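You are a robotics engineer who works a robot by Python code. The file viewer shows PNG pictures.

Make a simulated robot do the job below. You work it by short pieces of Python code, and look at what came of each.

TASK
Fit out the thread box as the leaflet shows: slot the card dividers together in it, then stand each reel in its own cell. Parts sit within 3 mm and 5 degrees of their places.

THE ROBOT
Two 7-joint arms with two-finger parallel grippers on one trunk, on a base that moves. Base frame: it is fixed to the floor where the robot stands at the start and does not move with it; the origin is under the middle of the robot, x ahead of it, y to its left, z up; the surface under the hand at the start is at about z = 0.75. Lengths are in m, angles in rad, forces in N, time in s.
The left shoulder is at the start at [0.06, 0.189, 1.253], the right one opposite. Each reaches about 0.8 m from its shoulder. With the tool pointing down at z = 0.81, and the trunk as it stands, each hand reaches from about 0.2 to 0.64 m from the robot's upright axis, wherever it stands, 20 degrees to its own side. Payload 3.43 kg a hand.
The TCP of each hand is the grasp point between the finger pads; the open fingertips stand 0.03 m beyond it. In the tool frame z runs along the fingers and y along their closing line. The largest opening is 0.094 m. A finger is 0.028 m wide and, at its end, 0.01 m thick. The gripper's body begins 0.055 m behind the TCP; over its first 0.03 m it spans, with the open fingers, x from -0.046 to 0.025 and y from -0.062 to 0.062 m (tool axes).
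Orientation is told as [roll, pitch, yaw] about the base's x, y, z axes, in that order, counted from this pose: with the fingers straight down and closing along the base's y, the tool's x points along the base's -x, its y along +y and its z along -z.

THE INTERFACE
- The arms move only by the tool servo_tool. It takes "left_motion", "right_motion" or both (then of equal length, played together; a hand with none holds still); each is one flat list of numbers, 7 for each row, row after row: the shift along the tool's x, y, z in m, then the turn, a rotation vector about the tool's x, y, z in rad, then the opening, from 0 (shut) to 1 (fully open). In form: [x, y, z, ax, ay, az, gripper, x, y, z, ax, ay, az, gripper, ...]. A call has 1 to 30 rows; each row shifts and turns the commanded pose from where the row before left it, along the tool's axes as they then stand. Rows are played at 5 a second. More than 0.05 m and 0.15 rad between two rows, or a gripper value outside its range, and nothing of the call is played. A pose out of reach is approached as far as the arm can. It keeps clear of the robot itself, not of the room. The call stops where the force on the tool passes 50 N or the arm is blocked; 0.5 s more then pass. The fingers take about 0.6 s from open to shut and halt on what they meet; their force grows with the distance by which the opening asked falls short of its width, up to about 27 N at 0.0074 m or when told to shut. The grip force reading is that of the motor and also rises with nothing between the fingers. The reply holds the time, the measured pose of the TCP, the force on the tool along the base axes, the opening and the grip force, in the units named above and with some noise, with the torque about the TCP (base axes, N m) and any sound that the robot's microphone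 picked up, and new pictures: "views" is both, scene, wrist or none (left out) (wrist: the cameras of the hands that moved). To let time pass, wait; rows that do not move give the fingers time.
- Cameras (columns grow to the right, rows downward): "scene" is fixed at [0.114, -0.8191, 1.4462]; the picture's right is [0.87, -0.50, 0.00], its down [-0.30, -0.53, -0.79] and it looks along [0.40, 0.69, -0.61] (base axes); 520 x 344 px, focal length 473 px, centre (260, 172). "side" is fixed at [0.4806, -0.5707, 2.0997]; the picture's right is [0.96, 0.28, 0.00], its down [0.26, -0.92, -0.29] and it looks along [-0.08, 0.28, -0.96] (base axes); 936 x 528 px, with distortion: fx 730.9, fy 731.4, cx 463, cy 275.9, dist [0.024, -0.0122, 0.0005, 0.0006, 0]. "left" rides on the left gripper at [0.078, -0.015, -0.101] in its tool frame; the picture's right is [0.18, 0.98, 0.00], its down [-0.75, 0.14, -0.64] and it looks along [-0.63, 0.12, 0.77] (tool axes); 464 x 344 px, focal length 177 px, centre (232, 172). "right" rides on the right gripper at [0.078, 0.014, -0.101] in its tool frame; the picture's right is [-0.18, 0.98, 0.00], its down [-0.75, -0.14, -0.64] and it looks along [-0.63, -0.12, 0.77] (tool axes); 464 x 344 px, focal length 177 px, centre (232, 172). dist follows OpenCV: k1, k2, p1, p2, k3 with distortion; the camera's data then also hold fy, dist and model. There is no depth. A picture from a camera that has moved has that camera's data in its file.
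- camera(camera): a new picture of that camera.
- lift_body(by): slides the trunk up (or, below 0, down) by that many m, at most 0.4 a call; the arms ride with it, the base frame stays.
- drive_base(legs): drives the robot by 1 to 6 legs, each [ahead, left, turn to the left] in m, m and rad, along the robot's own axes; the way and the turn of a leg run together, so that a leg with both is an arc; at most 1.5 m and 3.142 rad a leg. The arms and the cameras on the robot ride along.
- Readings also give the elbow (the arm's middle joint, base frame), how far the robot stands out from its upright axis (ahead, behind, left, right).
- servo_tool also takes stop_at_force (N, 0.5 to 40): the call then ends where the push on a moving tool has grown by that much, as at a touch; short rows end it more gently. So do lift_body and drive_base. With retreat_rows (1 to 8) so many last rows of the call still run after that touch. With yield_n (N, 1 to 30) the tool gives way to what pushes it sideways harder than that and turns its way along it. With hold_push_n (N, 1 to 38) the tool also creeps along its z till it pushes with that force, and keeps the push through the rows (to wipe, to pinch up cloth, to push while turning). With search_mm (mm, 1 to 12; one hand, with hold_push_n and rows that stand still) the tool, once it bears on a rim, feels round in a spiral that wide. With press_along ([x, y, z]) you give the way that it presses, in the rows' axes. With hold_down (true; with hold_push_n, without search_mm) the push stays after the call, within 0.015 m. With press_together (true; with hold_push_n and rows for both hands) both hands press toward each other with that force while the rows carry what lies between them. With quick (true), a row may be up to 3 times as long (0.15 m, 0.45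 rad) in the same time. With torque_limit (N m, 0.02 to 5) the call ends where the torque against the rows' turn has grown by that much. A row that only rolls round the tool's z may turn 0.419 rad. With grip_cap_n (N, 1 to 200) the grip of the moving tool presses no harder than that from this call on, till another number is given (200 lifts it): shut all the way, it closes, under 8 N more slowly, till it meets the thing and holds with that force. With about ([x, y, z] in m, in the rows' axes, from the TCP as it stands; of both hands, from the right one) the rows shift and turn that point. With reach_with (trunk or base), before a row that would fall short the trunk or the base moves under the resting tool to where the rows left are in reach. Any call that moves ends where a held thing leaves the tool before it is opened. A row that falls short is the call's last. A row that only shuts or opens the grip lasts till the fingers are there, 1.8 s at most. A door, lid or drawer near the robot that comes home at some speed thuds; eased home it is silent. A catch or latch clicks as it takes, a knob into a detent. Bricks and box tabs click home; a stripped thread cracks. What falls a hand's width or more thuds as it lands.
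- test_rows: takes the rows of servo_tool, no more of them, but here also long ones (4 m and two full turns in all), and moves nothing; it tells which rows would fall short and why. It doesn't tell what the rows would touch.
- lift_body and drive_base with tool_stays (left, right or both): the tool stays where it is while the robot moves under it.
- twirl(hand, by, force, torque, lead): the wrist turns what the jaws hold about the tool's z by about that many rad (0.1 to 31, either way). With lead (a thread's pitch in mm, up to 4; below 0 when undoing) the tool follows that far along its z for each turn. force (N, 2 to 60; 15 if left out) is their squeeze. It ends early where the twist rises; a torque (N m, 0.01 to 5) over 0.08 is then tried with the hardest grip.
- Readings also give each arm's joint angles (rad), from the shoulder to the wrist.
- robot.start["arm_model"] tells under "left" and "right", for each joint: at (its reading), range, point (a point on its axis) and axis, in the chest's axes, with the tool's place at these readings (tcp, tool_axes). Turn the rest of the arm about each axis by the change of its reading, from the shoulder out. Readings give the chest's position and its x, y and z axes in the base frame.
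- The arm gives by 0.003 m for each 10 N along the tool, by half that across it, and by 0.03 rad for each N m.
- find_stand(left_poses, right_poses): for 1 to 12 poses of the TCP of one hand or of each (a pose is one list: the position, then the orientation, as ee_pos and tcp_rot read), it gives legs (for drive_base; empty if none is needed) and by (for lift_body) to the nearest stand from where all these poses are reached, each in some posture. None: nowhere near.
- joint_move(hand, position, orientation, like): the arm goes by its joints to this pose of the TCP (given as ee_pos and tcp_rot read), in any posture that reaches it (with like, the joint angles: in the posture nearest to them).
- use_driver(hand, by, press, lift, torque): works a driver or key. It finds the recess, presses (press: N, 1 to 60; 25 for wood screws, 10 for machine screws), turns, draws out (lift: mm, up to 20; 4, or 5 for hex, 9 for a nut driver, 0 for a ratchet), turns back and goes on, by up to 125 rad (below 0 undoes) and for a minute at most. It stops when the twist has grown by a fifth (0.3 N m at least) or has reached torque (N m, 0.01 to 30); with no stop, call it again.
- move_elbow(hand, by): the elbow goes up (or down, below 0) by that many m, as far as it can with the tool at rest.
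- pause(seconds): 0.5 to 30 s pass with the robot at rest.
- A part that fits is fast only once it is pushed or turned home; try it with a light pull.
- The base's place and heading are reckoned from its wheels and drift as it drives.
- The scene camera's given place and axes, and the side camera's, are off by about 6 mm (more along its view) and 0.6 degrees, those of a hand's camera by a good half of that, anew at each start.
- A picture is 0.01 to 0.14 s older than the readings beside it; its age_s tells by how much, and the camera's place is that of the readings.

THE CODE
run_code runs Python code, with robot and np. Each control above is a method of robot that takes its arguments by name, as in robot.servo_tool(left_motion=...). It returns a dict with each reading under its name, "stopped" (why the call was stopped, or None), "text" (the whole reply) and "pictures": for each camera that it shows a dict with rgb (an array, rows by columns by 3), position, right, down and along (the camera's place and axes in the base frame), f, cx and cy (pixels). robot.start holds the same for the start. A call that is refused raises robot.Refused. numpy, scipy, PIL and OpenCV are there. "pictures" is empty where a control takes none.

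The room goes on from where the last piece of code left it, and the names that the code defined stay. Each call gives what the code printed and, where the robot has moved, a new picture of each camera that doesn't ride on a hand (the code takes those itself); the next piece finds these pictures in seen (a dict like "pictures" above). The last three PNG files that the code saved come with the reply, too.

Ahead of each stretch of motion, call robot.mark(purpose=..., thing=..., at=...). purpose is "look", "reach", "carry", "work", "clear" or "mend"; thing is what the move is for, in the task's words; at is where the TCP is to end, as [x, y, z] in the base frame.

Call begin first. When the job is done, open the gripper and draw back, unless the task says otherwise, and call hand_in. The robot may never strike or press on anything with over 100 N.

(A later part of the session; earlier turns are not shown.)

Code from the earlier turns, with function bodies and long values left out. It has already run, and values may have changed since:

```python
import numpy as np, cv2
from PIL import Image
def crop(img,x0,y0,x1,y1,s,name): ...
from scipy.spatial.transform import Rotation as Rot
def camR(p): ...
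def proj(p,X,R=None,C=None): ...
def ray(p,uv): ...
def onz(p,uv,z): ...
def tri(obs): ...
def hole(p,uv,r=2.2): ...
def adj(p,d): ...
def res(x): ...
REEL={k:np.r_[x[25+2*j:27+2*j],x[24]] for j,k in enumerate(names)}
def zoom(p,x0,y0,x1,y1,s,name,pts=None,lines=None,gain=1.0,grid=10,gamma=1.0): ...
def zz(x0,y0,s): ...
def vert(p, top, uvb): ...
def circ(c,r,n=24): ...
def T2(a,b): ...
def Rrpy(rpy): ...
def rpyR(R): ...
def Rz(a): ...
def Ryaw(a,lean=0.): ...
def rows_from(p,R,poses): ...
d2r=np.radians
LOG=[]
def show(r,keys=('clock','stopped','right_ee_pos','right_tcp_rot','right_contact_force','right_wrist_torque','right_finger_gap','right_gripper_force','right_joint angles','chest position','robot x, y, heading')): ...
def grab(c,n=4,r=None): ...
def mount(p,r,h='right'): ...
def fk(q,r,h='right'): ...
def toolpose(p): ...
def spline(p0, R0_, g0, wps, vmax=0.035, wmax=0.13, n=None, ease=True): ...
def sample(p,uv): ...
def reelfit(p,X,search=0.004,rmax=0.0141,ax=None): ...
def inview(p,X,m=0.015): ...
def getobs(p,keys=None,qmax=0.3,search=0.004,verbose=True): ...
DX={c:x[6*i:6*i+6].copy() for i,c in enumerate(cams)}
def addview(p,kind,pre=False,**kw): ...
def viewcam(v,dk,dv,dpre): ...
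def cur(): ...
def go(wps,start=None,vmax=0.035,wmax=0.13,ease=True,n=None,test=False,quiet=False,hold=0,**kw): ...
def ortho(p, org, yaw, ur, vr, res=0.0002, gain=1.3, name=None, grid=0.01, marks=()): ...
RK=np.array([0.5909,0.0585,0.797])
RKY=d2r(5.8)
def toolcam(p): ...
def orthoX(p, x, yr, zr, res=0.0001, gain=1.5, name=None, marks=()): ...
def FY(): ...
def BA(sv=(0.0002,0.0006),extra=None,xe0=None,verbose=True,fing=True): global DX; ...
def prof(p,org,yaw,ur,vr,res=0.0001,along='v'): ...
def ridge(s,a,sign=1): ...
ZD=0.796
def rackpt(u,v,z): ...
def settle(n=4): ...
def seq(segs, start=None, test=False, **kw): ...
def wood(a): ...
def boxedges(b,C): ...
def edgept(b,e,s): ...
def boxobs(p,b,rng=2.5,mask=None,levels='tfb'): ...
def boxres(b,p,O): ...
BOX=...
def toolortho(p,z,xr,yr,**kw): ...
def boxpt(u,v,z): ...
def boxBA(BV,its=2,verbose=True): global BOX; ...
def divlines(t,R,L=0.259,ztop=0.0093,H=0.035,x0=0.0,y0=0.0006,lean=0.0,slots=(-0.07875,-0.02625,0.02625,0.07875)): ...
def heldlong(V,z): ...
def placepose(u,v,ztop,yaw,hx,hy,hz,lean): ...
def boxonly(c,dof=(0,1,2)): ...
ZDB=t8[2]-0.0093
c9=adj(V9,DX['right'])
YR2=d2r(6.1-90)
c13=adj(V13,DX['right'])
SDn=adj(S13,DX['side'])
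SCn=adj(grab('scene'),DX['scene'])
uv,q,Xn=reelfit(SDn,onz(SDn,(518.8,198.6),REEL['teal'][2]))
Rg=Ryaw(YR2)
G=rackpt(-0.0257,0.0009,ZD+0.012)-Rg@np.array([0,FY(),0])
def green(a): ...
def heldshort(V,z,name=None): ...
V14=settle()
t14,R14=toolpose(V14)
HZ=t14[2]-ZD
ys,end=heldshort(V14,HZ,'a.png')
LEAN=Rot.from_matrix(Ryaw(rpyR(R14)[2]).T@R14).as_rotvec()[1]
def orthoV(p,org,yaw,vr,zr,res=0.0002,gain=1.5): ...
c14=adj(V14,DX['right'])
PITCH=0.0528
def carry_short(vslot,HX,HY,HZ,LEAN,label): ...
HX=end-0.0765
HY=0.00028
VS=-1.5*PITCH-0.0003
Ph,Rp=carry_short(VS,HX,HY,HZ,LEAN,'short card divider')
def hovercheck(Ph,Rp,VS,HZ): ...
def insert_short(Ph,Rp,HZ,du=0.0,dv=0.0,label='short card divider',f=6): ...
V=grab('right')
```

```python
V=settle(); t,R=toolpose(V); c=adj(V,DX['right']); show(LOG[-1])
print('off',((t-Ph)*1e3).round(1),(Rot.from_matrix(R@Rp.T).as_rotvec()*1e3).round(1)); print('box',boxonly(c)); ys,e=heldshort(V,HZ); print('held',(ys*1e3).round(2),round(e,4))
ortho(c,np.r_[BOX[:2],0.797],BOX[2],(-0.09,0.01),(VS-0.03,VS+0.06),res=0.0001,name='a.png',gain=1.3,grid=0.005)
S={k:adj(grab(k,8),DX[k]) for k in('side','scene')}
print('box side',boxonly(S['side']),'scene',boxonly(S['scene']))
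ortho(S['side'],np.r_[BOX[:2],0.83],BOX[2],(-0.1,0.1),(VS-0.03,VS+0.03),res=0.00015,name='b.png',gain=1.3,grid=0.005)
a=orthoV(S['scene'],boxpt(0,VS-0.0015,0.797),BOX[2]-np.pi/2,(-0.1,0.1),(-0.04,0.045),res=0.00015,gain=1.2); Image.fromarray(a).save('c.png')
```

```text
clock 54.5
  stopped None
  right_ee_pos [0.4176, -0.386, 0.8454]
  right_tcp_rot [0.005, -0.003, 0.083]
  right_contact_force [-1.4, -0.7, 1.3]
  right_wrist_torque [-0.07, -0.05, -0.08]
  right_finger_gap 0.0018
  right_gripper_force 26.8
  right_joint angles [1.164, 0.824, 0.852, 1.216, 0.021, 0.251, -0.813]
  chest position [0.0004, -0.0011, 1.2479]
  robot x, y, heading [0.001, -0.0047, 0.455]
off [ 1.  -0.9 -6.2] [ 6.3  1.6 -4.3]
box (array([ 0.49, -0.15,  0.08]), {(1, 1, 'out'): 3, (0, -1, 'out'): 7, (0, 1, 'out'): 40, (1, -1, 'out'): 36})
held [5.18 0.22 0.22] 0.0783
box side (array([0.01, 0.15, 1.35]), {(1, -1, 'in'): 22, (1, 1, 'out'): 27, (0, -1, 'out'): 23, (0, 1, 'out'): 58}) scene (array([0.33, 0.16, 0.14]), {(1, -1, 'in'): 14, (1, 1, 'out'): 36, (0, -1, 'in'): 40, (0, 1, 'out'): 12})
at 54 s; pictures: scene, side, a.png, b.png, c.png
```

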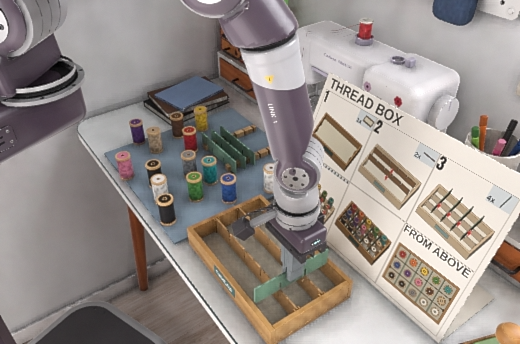

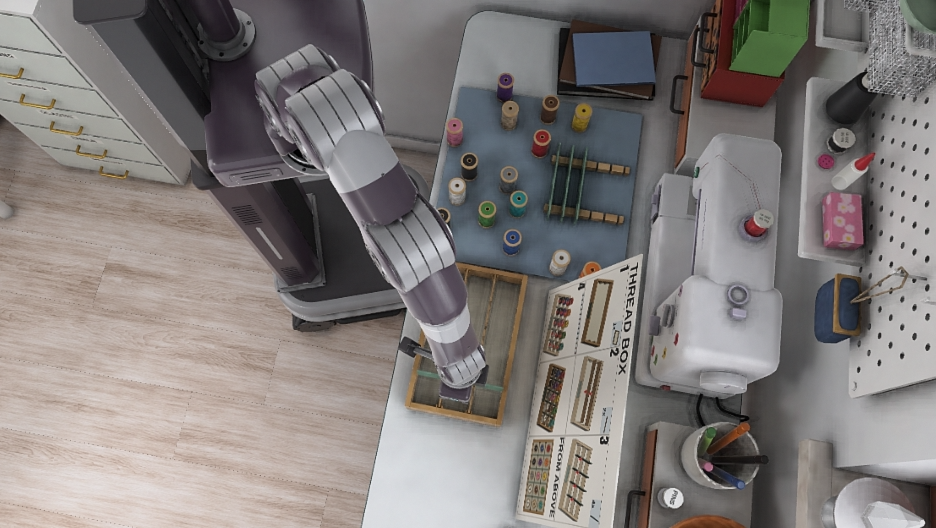

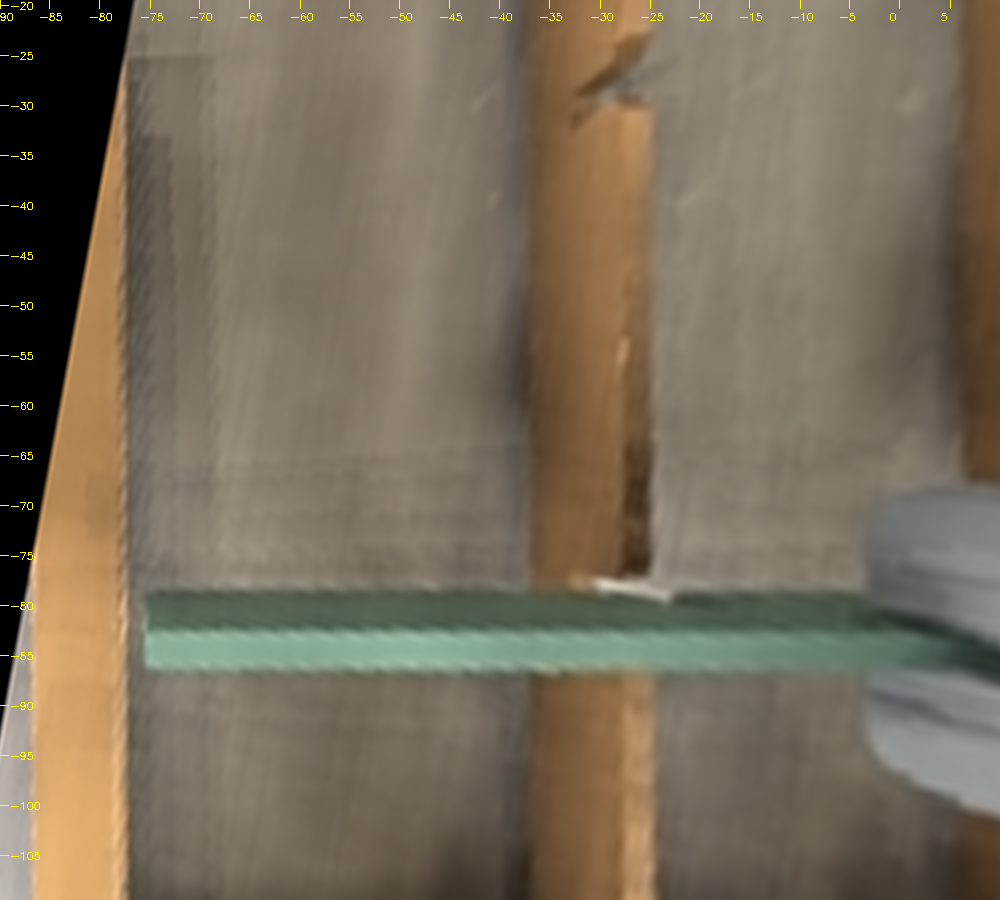

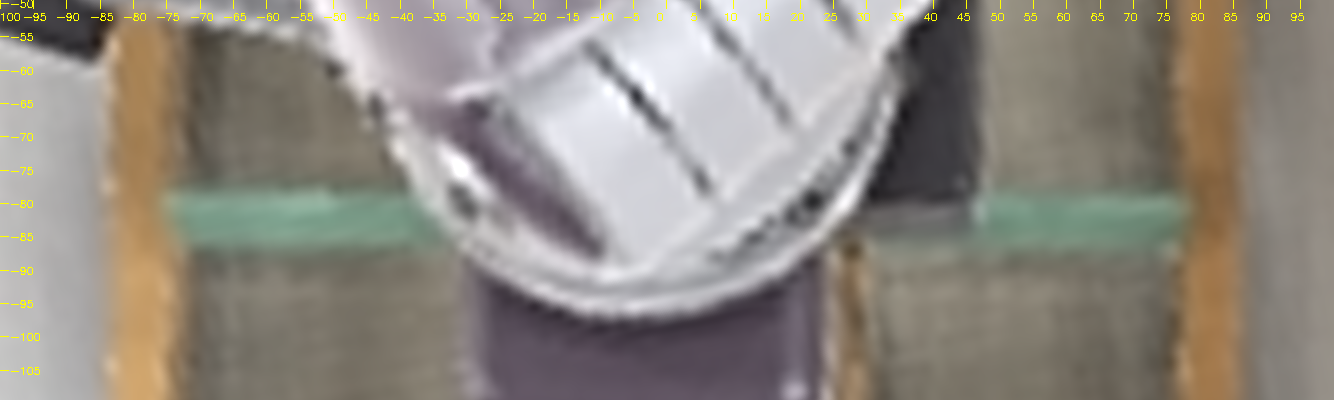

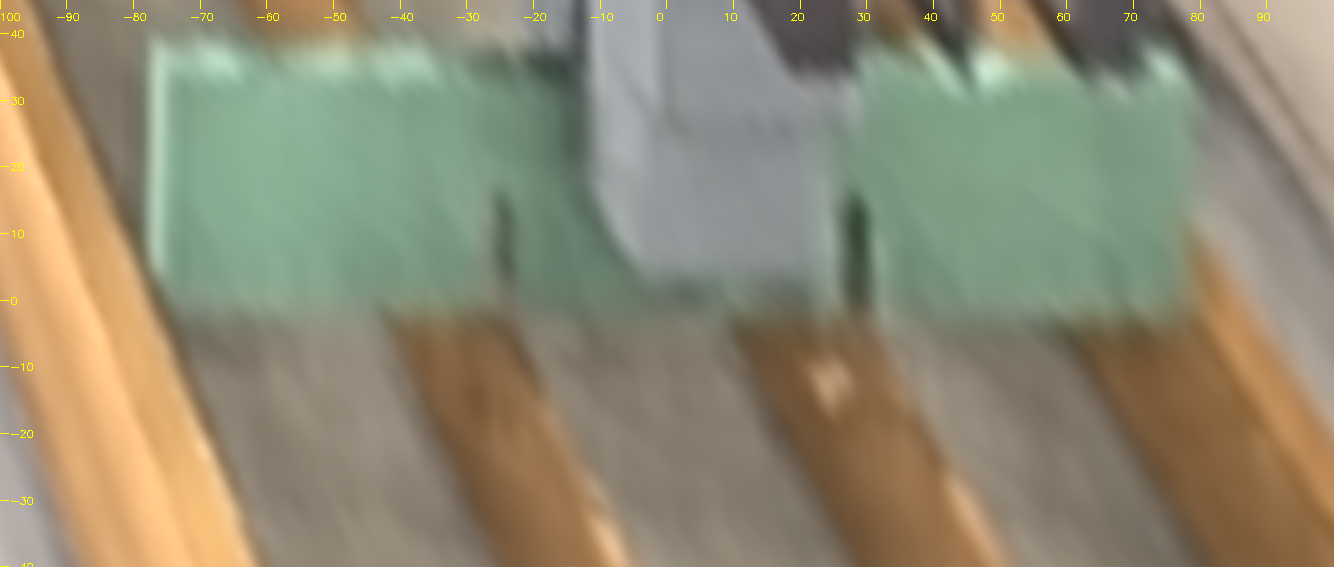

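```python
t,R=cur(); d=Rz(BOX[2])@np.array([-0.0010,0.0004,0]); Pf=np.r_[t[:2],0.7979+HZ]+d
robot.mark(purpose='mend',thing='short card divider',at=Pf.round(4).tolist())
top=np.r_[Pf[:2],t[2]+0.0012]
r=seq([('m',[(top,Rp,0)],dict(n=1)),('h',1),('m',[(top+[0,0,-0.010],Rp,0)],dict(n=4,ease=False)),('m',[(Pf+[0,0,0.003],Rp,0)],dict(n=5,ease=False)),('m',[(Pf+[0,0,-0.006],Rp,0)],dict(n=4,ease=False))],stop_at_force=9)
t,R=cur(); print('top of divider',t[2]-HZ)
V=settle(); t,R=toolpose(V); c=adj(V,DX['right']); show(LOG[-1])
print('off',((t-Ph)*1e3).round(1),(Rot.from_matrix(R@Rp.T).as_rotvec()*1e3).round(1)); print('box',boxonly(c)); ys,e=heldshort(V,HZ); print('held',(ys*1e3).round(2),round(e,4))
ortho(c,np.r_[BOX[:2],0.797],BOX[2],(-0.09,0.01),(VS-0.03,VS+0.06),res=0.0001,name='a.png',gain=1.3,grid=0.005)
S={k:adj(grab(k,8),DX[k]) for k in('side','scene')}
uv=proj(S['scene'],np.r_[Pf[:2],0.80]).astype(int); zoom(S['scene'],uv[0]-55,uv[1]-45,uv[0]+55,min(uv[1]+45,344),9,'b.png')
```

```text
n=15 t=58.0 at [ 0.4178 -0.386   0.8108] err [-0.4 -0.7  6.3] rot err [-2.6  1.1  5.4] F [0.3, -0.2, -0.3] T [-0.01, 0.02, 0.02] gap 0.0018 grip 26.8 stop stopped in row 15 (right hand): the force on the tool changed by as much as was asked; the commanded pose now lies on the row's line, as far along as the tool got []
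top of divider 0.7981849912170277
  clock 58.5
  stopped None
  right_ee_pos [0.4181, -0.3848, 0.8103]
  right_tcp_rot [-0.003, -0.002, 0.092]
  right_contact_force [0.4, -0.6, 1.4]
  right_wrist_torque [0.0, -0.02, 0.0]
  right_finger_gap 0.0018
  right_gripper_force 27.0
  right_joint angles [1.162, 0.939, 0.845, 1.14, -0.005, 0.211, -0.798]
  chest position [0.0009, -0.0011, 1.2478]
  robot x, y, heading [0.001, -0.0047, 0.455]
off [ -0.6  -1.2 -40.4] [-2.9  1.1  5.3]
box (array([-1.17, -0.24,  6.38]), {(0, -1, 'out'): 7, (0, 1, 'out'): 18, (1, -1, 'out'): 20})
held [0.25 0.22 0.19] 0.0782
at 59 s; pictures: scene, side, a.png, b.png
```

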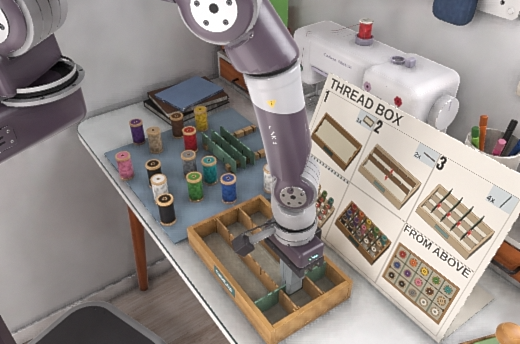

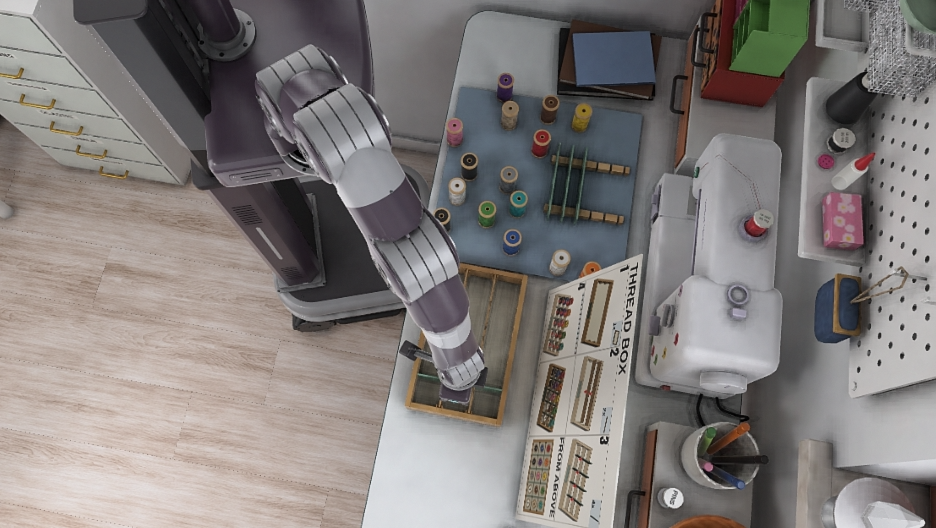

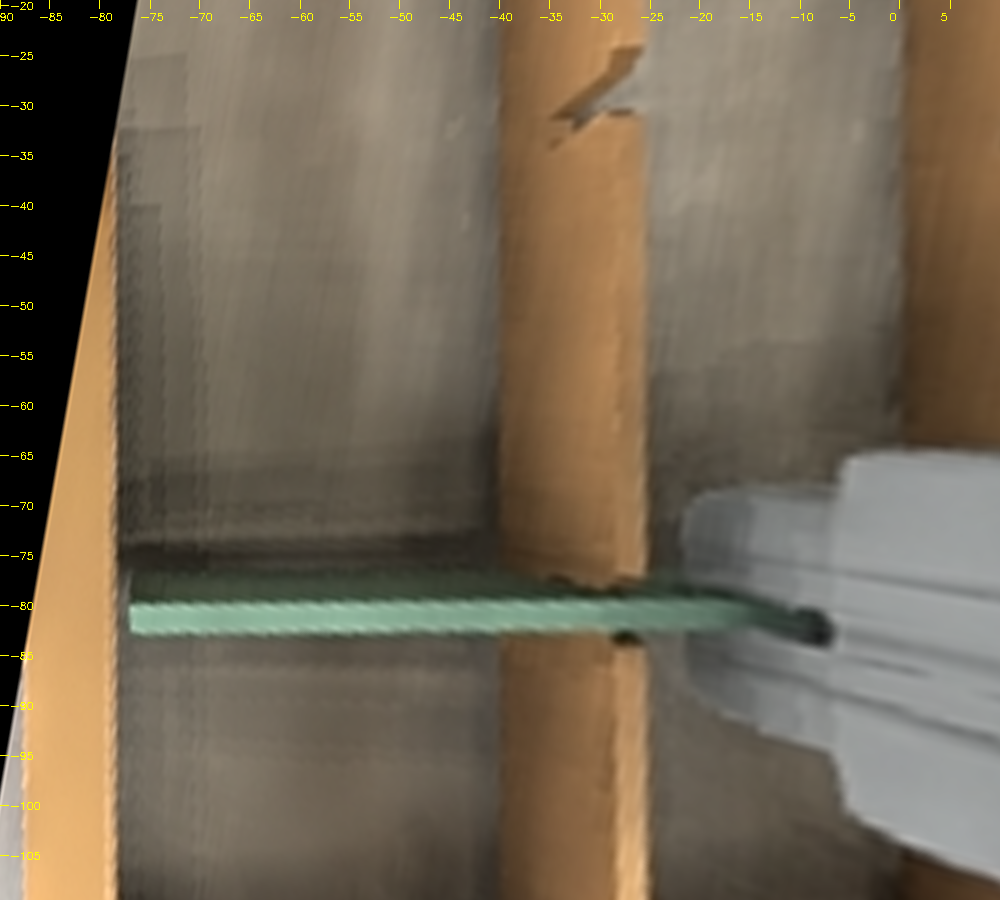

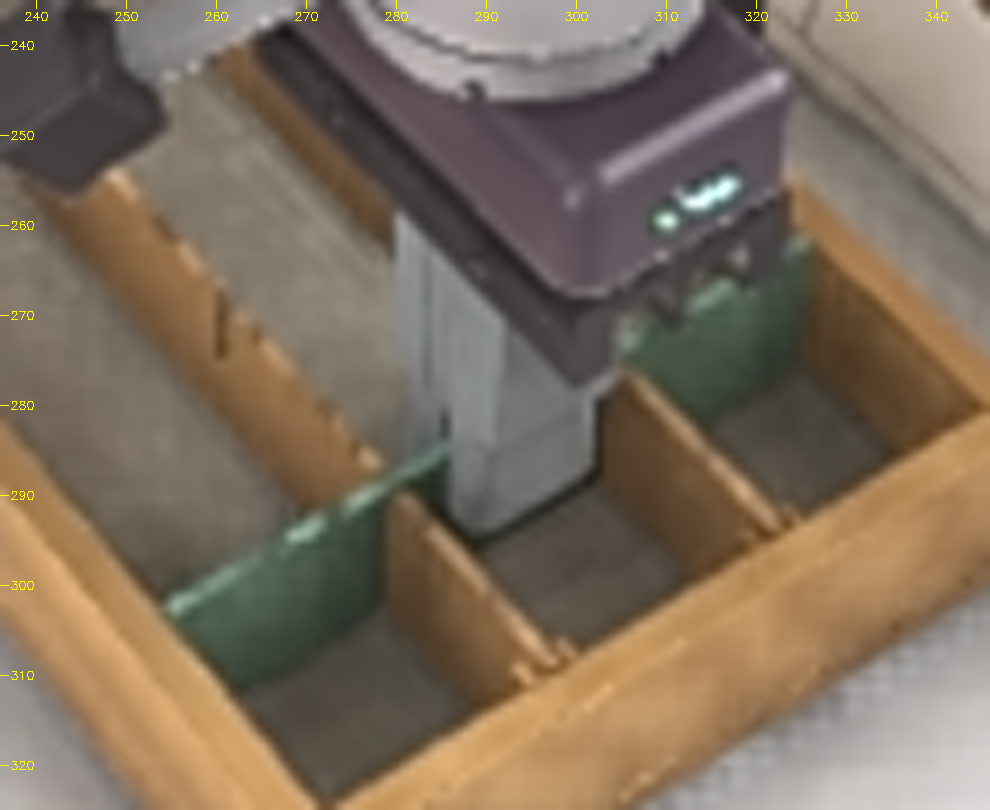

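```python
def release_and_reach_short(u0,label):
    t,R=cur(); Rg=Ryaw(YR2); G=rackpt(u0,0.0005,ZD+0.012)-Rg@np.array([0,FY(),0])
    robot.mark(purpose='clear',thing='short card divider',at=(t+[0,0,0.035]).round(4).tolist())
    r=seq([('g',0.16),('m',[(t+[0,0,0.033],R,0.16)],dict(n=2,ease=False))])
    robot.mark(purpose='reach',thing=label,at=G.round(4).tolist())
    y0=rpyR(R)[2]; Ry=lambda f:Ryaw(y0+(YR2-y0)*f)
    w=[(np.r_[t[0]+0.002,t[1]+0.035,0.878],Ry(0.1),0.16),(np.array([0.45,-0.10,0.892]),Ry(0.6),0.16),(G+[-0.015,-0.025,0.072],Ry(0.96),0.16),(G+[0,0,0.048],Rg,0.16),(G+[0,0,0.030],Rg,0.16)]
    r=seq([('m',w,dict(vmax=0.04))],test=True)
    V=settle(); c=adj(V,DX['right'])
    us=[ridge(*prof(c,np.r_[RK[:2],ZD],RKY,(u0-0.008,u0+0.008),vr))[0] for vr in[(0.014,0.024),(0.035,0.05),(0.062,0.072)]]
    vs,a=prof(c,np.r_[RK[:2],ZD],RKY,(us[2]-0.0007,us[2]+0.0007),(0.068,0.085),along='u')
    c1=a[:30].mean(0);c0=a[-25:].mean(0); f=np.clip((a-c0)@(c1-c0)/((c1-c0)@(c1-c0)),0,1); e=vs[np.argmax(f<0.5)]
    k,b=np.polyfit([0.019,0.0425,0.067],us,1); print('u',np.round(np.array(us)*1e3,1),'u0',round(b*1e3,1),'yaw',np.degrees(RKY-k).round(2),'v',round((e-0.0765)*1e3,1))
    ortho(c,np.r_[RK[:2],ZD],RKY,(-0.125,0.01),(-0.09,0.10),res=0.0003,name='a.png',gain=1.4)
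    S={k_:adj(grab(k_,6),DX[k_]) for k_ in('side','scene')}
    print('box side',boxonly(S['side']),'scene',boxonly(S['scene']))
    ortho(S['side'],np.r_[BOX[:2],0.797],BOX[2],(-0.095,0.095),(-0.145,0.145),res=0.0003,name='b.png',gain=1.3)
    return b,e-0.0765,RKY-k
gu,gv,gy=release_and_reach_short(-0.052,'second short card divider')
```

```text
n=3 t=59.8 at [ 0.418  -0.3849  0.8443] err [0.2 1.1 0.5] rot err [-1.4 -0.9  2.8] F [0.3, 0.1, 0.0] T [0.02, -0.02, 0.01] gap 0.015 grip 0.2 stop None []
n=15 t=63.4 at [0.5402 0.0549 0.8391] err [1.3 1.2 1.1] rot err [1.9 0.5 1.5] F [0.0, 0.3, 1.0] T [0.0, 0.01, 0.01] gap 0.015 grip 0.0 stop None []
u [-51.1 -51.3 -51.4] u0 -51.0 yaw 6.15 v 0.9
box side (array([0.01, 0.08, 1.11]), {(1, -1, 'in'): 22, (1, 1, 'out'): 34, (0, -1, 'out'): 60, (0, 1, 'out'): 56}) scene (array([0.37, 0.24, 0.59]), {(1, -1, 'in'): 14, (1, 1, 'out'): 36, (0, -1, 'in'): 53, (0, 1, 'out'): 60})
at 64 s; pictures: scene, side, a.png, b.png
```

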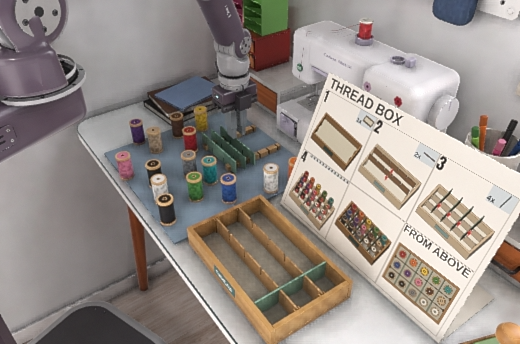

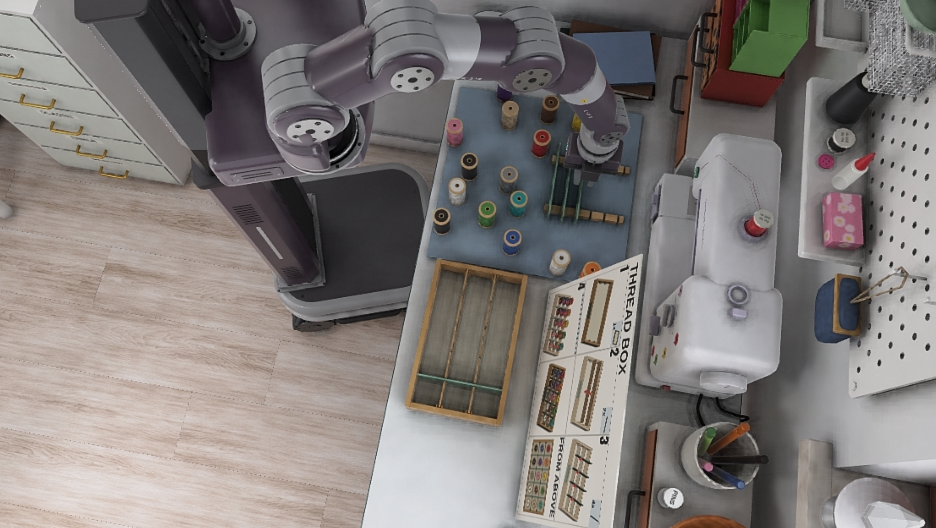

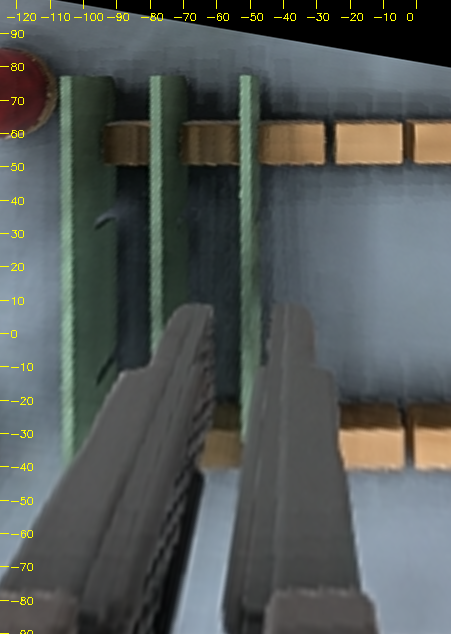

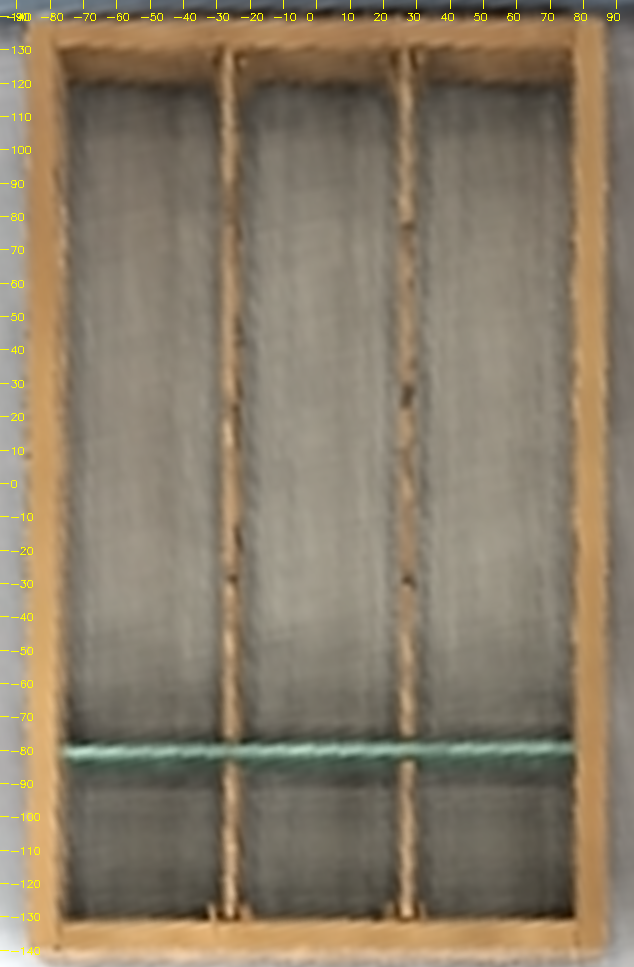

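```python
def grip_short(gu,gv,gy,label):
    Rg=Ryaw(gy-np.pi/2); G=rackpt(gu,gv,ZD+0.012)-Rg@np.array([0,FY(),0])
    robot.mark(purpose='reach',thing=label,at=G.round(4).tolist())
    r=seq([('m',[(G,Rg,0.14)],dict(vmax=0.016)),('h',1),('g',0.0)],test=True)
    V=grab('right'); t,R=toolpose(V); HZ=t[2]-ZD
    ys,end=heldshort(V,HZ); LEAN=Rot.from_matrix(Ryaw(rpyR(R)[2]).T@R).as_rotvec()[1]
    print('held',HZ,ys*1e3,end,LEAN)
    assert 0.001<r['right_finger_gap']<0.004 and abs(end-0.0765)<0.003
    return end-0.0765,0.00028,HZ,LEAN
def hover2(Ph,Rp,VS,HZ):
    V=settle(); t,R=toolpose(V); print('off',((t-Ph)*1e3).round(1),(Rot.from_matrix(R@Rp.T).as_rotvec()*1e3).round(1))
    c=adj(V,DX['right']); print('box',boxonly(c)); org=np.r_[BOX[:2],0.797]
    # near wall's inner edge, both sides of the held card
    w=[]
    for vr in[(VS-0.03,VS-0.012),(VS+0.006,VS+0.02)]:
        us,a=prof(c,org,BOX[2],(-0.081,-0.073),vr); ww=wood(a); th=(ww[:10].mean()+ww[-10:].mean())/2; w.append(us[np.argmax(ww<th)])
    # card's near end (camera is right above it)
    vs,a=prof(c,org,BOX[2],(-0.07,-0.06),(VS-0.014,VS+0.008),along='u'); vt=vs[np.argmax(a[:,1])]
    us,a=prof(c,org,BOX[2],(-0.081,-0.070),(vt-0.0008,vt+0.0008)); gg=green(a)
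    e=us[np.argmax(gg>(gg[-20:].mean()+gg[:10].mean())/2)]
    print('wall',np.round(np.array(w)*1e3,1),'end',round(e*1e3,1))
    ortho(c,org,BOX[2],(-0.09,0.04),(VS-0.065,VS+0.065),res=0.00012,name='a.png',gain=1.3,grid=0.005,marks=[(uu+0.003,vv,uu+0.008,vv) for uu in(-0.0264,0.0264) for vv in np.array([-1.5,-.5,.5,1.5])*PITCH])
    return V,c
HX,HY,HZ,LEAN=grip_short(gu,gv,gy,'second short card divider')
VS=-0.5*PITCH-0.0003
Ph,Rp=carry_short(VS,HX,HY,HZ,LEAN,'second short card divider')
V,c=hover2(Ph,Rp,VS,HZ)
```

```text
n=5 t=65.4 at [0.539  0.0541 0.8086] err [-0.8 -0.1  0.6] rot err [-3.9  2.3 -4.4] F [0.1, -0.5, 1.0] T [0.05, -0.01, 0.05] gap 0.0023 grip 27.0 stop None []
held 0.012619428906092911 [ 0.06713947  0.00848696 -0.07660411] 0.07670000000000025 -0.0035972755686562666
n=19 t=69.7 at [ 0.4151 -0.3323  0.849 ] err [ 1.5 -0.2 -2.3] rot err [1.4 0.2 1.7] F [0.6, -1.1, -0.5] T [-0.02, 0.0, 0.02] gap 0.0023 grip 27.3 stop None []
joints [1.052, 0.71, 0.944, 1.333, 0.03, 0.15, -0.719]
off [ 1.6 -0.2 -2.5] [1.4 0.3 1.5]
box (array([ 0.51, -0.02,  0.63]), {(1, 1, 'out'): 28, (0, -1, 'out'): 20, (0, 1, 'out'): 32, (1, -1, 'out'): 33})
wall [-76.9 -77.5] end -74.8
at 70 s; pictures: scene, side, a.png
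```

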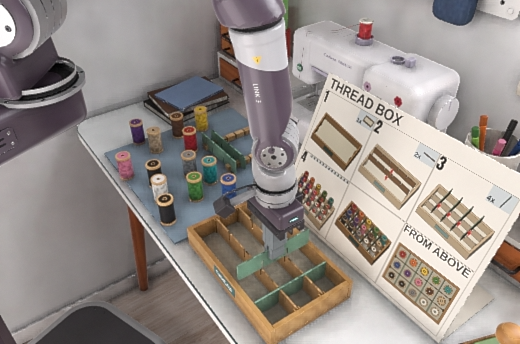

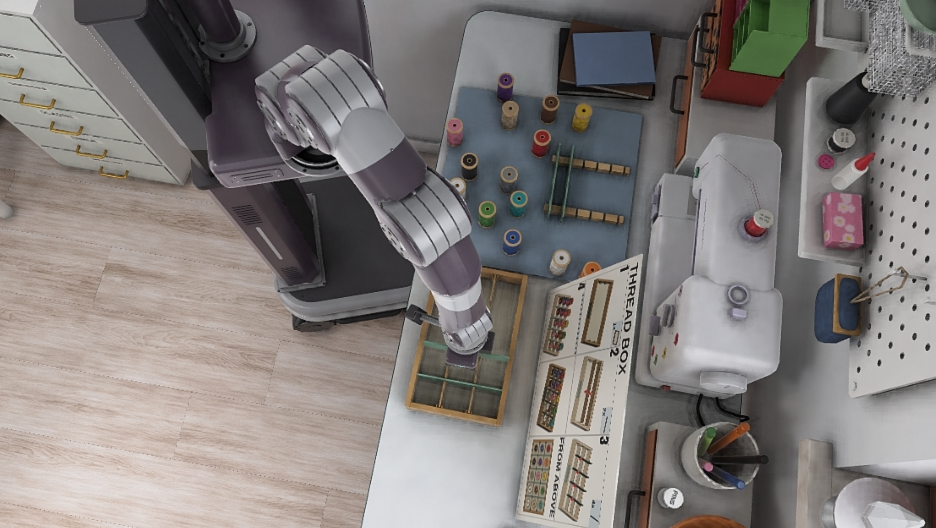

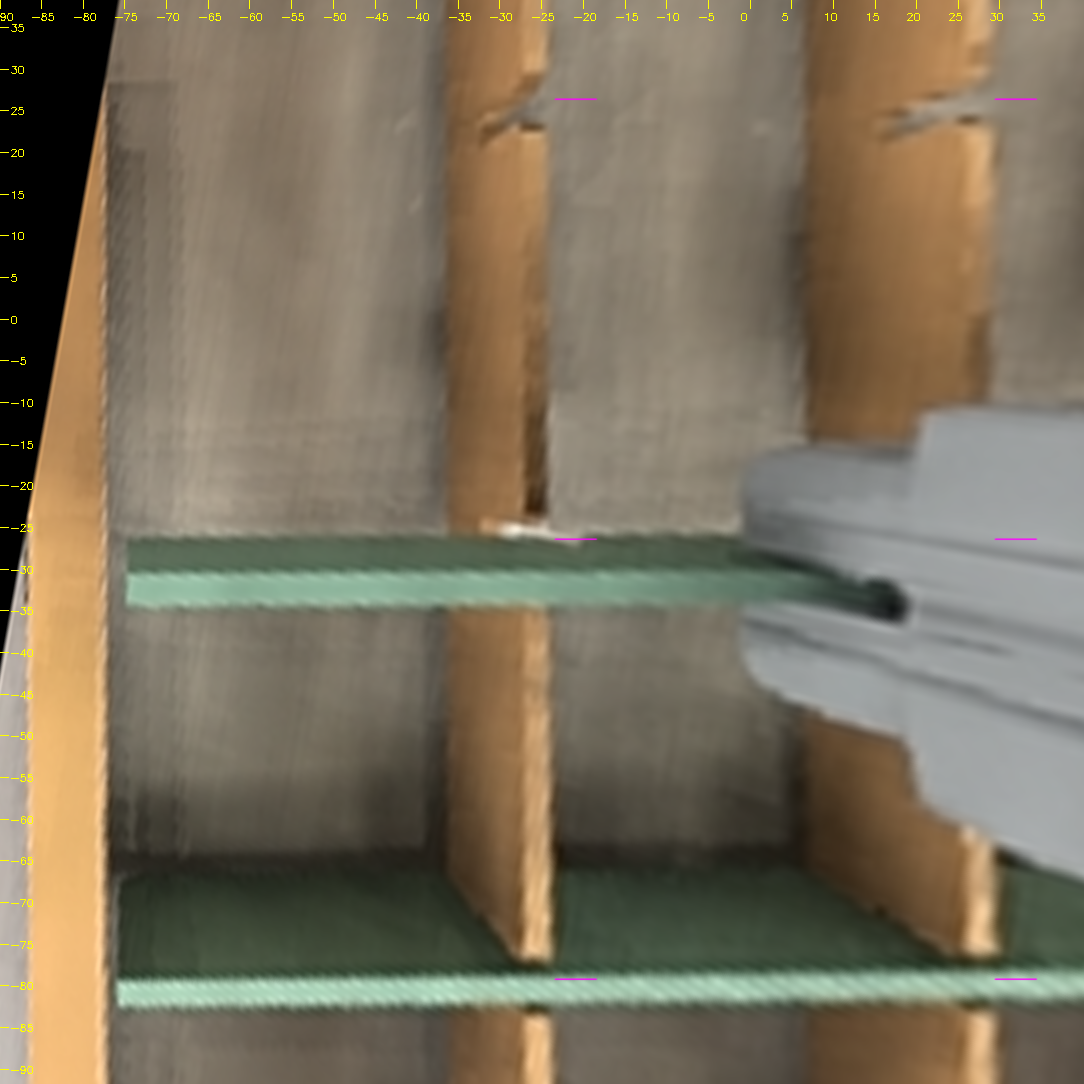

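```python
def insert_rel(du,dv,HZ,label,R=None,f=9,purpose='carry'):
    t,R_=cur(); R=R_ if R is None else R
    d=Rz(BOX[2])@np.array([du,dv,0]); Pf=np.r_[t[:2],0.7980+HZ]+d
    robot.mark(purpose=purpose,thing=label,at=Pf.round(4).tolist())
    top=np.r_[Pf[:2],t[2]-0.0005]
    r=seq([('m',[(top,R,0)],dict(n=1)),('m',[(top+[0,0,-0.011],R,0)],dict(n=4,ease=False)),('m',[(Pf+[0,0,0.003],R,0)],dict(n=5,ease=False)),('m',[(Pf+[0,0,-0.006],R,0)],dict(n=4,ease=False))],stop_at_force=f)
    t,R=cur(); print('top of divider',t[2]-HZ)
    S={k:adj(grab(k),DX[k]) for k in('scene',)}
    uv=proj(S['scene'],np.r_[Pf[:2],0.80]).astype(int); zoom(S['scene'],uv[0]-55,uv[1]-45,uv[0]+55,min(uv[1]+45,344),9,'b.png')
    return t[2]-HZ
zt=insert_rel(-0.0012,0.0003,HZ,'second short card divider')
V=grab('right'); zoom(V,0,0,464,260,2.5,'a.png',grid=20,gain=1.1)
```

```text
n=14 t=73.6 at [ 0.4134 -0.3329  0.8095] err [-0.6 -0.8  4.8] rot err [1.4 2.2 1.2] F [0.7, 0.4, 0.4] T [-0.03, 0.01, -0.02] gap 0.0023 grip 27.2 stop stopped in row 14 (right hand): the force on the tool changed by as much as was asked; the commanded pose now lies on the row's line, as far along as the tool got []
top of divider 0.7968434894175899
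at 74 s; pictures: scene, side, b.png, a.png
```

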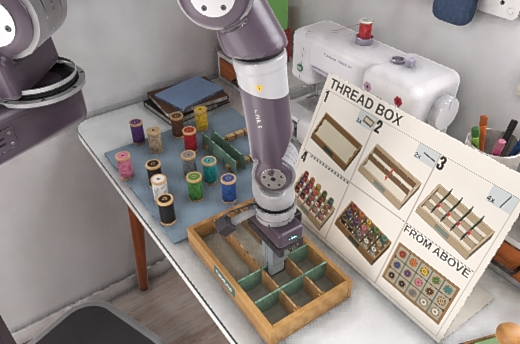

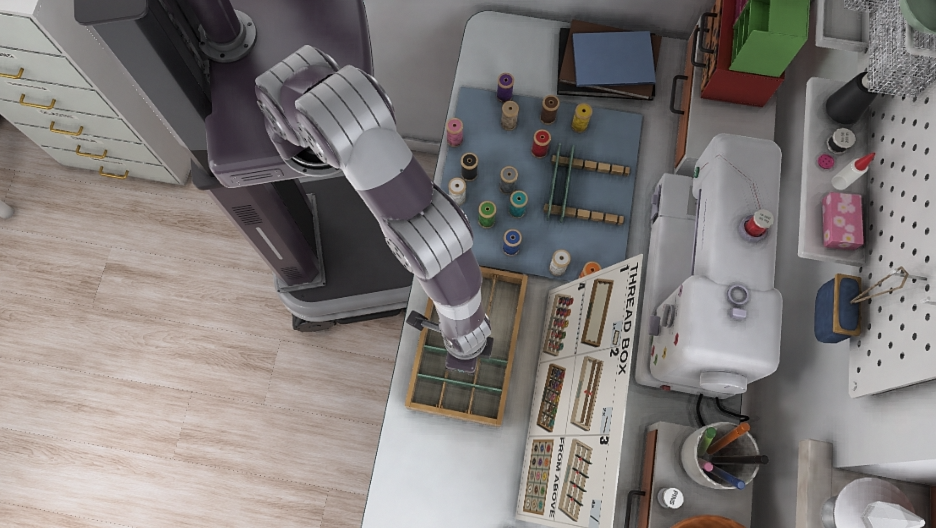

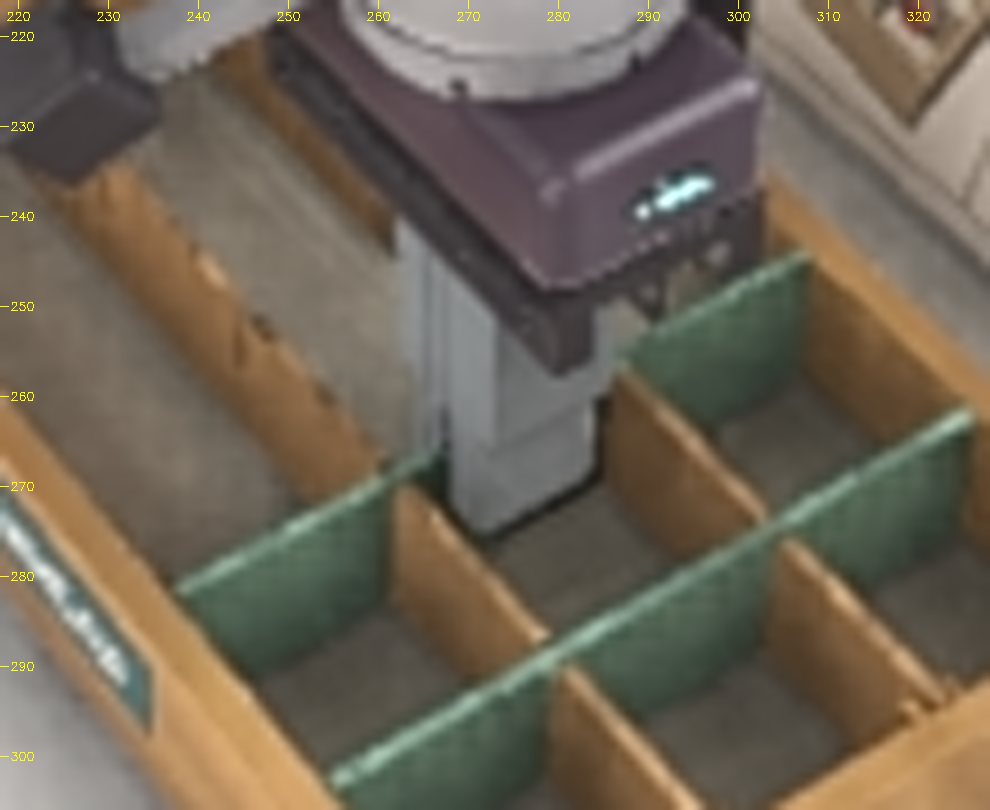

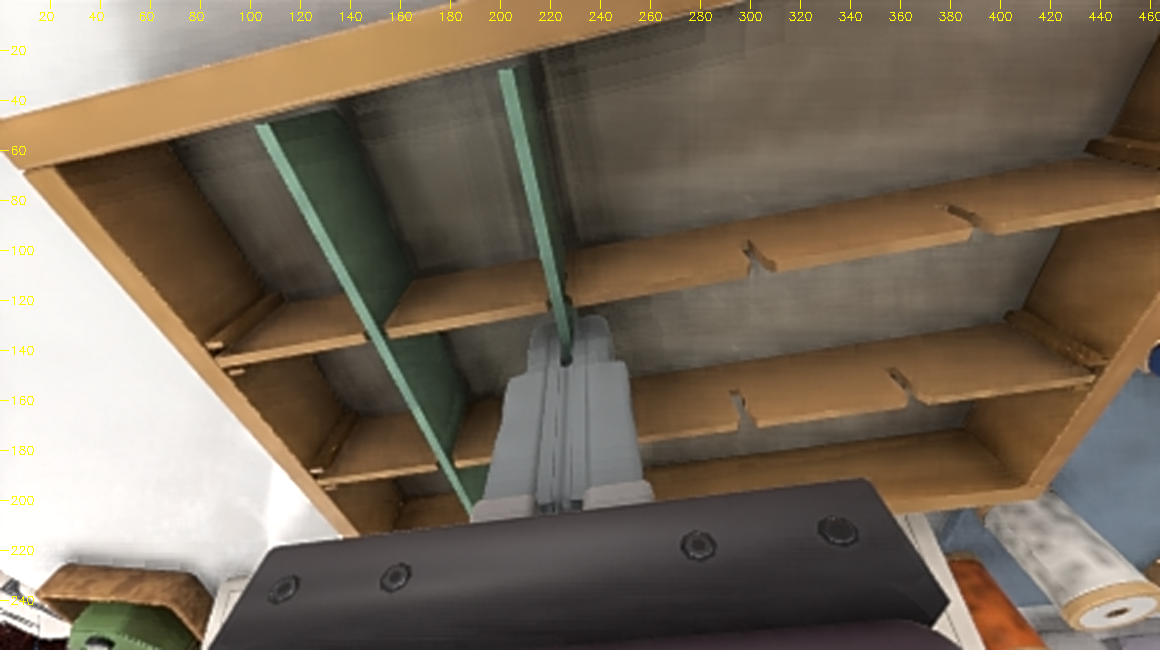

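```python
gu,gv,gy=release_and_reach_short(-0.0785,'third short card divider')
assert abs(gu+0.0785)<0.003 and abs(gv)<0.003 and abs(gy-RKY)<0.03
HX,HY,HZ,LEAN=grip_short(gu,gv,gy,'third short card divider')
VS=0.5*PITCH-0.0003
Ph,Rp=carry_short(VS,HX,HY,HZ,LEAN,'third short card divider')
V,c=hover2(Ph,Rp,VS,HZ)
```

```text
n=3 t=75.0 at [ 0.4151 -0.3332  0.8431] err [ 1.7 -0.3  0.6] rot err [-1.4 -2.4 -1.3] F [0.7, 0.0, 0.1] T [-0.03, 0.0, 0.0] gap 0.0149 grip 0.0 stop None []
n=14 t=78.3 at [0.5086 0.0518 0.8389] err [-3.9  0.7  0.9] rot err [0.1 1.  5.1] F [-1.3, -0.2, -0.1] T [0.04, -0.03, -0.01] gap 0.0149 grip 0.0 stop None []
u [  nan -80.3 -80.3] u0 nan yaw nan v 0.7
box side (array([0.02, 0.08, 1.26]), {(1, -1, 'in'): 22, (1, 1, 'out'): 34, (0, -1, 'out'): 60, (0, 1, 'out'): 57}) scene (array([0.4 , 0.25, 1.23]), {(1, -1, 'in'): 14, (1, 1, 'out'): 36, (0, -1, 'in'): 53, (0, 1, 'out'): 60})
Traceback (most recent call last):
  File "code45", line 3, in <module>
    assert abs(gu+0.0785)<0.003 and abs(gv)<0.003 and abs(gy-RKY)<0.03
           ^^^^^^^^^^^^^^^^^^^^^^^^^^^^^^^^^^^^^^^^^^^^^^^^^^^^^^^^^^^
AssertionError
at 79 s; pictures: scene, side, a.png, b.png
```

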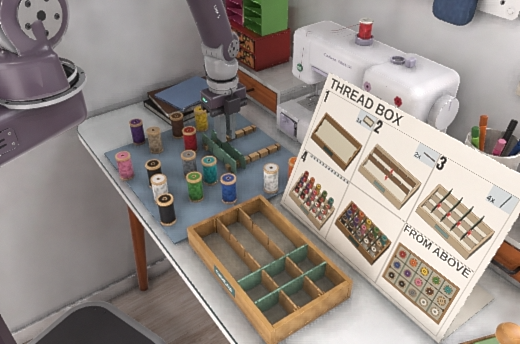

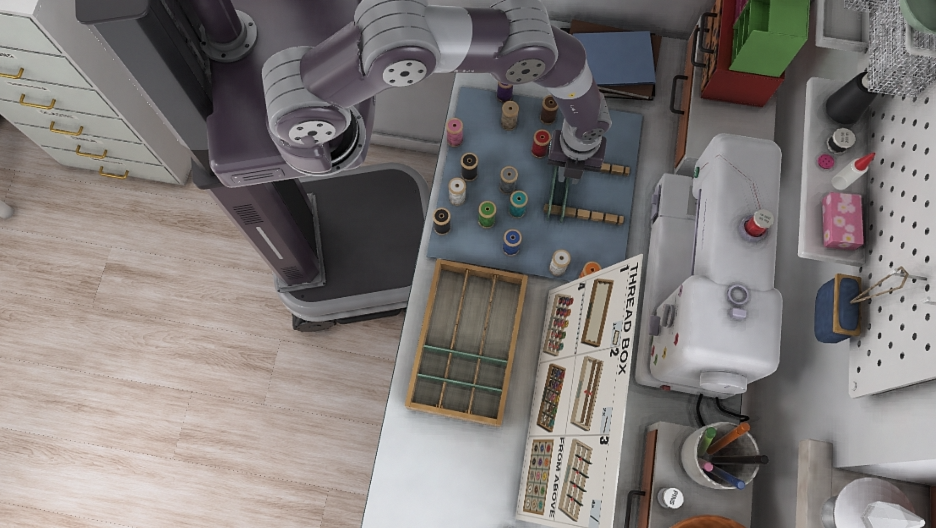

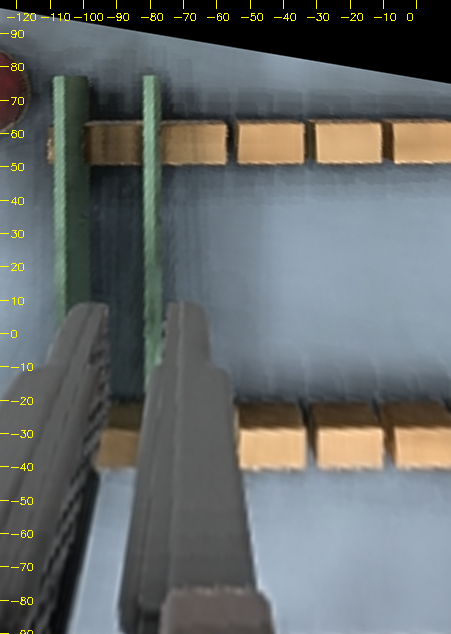

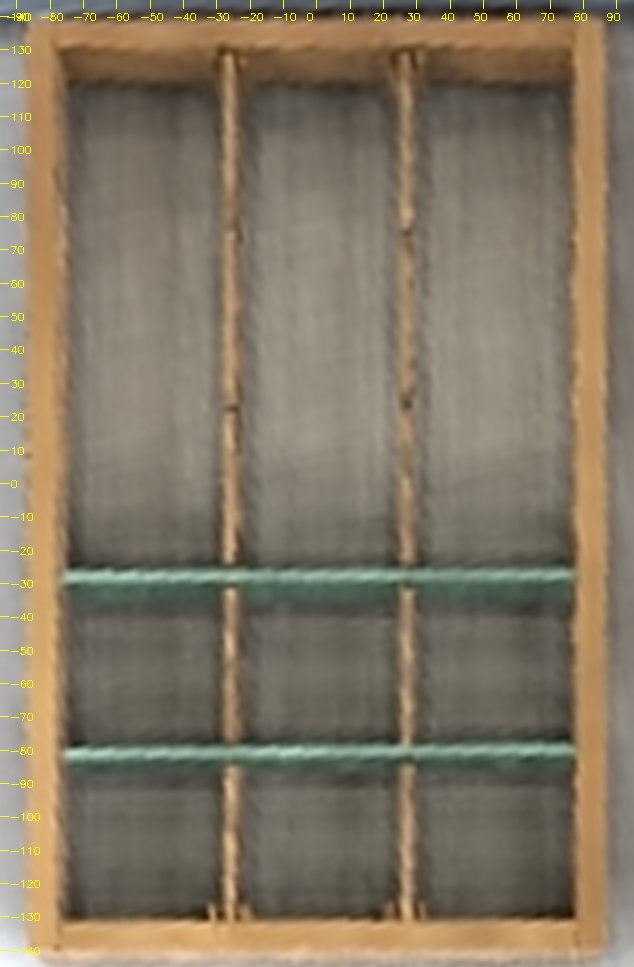

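```python
HX,HY,HZ,LEAN=grip_short(-0.0802,0.0007,d2r(5.9),'third short card divider')
VS=0.5*PITCH-0.0008
Ph,Rp=carry_short(VS,HX,HY,HZ,LEAN,'third short card divider')
V,c=hover2(Ph,Rp,VS,HZ)
```

```text
n=5 t=80.3 at [0.5122 0.0501 0.8076] err [ 1.4 -0.9 -0.4] rot err [-1.  -1.3 -1.5] F [-0.5, -0.2, 0.1] T [0.02, 0.03, 0.01] gap 0.0018 grip 27.6 stop None []
held 0.011568702266504305 [0.20869488 0.12575293 0.05991115] 0.07610000000000024 -0.0011061510385705826
n=18 t=84.2 at [ 0.4065 -0.2799  0.8487] err [-2.   0.2 -1.5] rot err [-1.8 -1.5 -1. ] F [0.3, -0.3, -0.6] T [0.03, 0.0, 0.0] gap 0.0018 grip 27.1 stop None []
joints [0.92, 0.634, 1.051, 1.388, 0.0, 0.066, -0.55]
off [-2.2  0.4 -1.3] [-1.6 -1.3 -1.5]
box (array([-1.17, -1.  ,  5.59]), {(1, 1, 'out'): 36, (0, -1, 'out'): 23, (0, -1, 'in'): 42, (0, 1, 'out'): 21, (1, -1, 'out'): 36})
wall [-78.8 -79.4] end -78.5
at 85 s; pictures: scene, side, a.png
```

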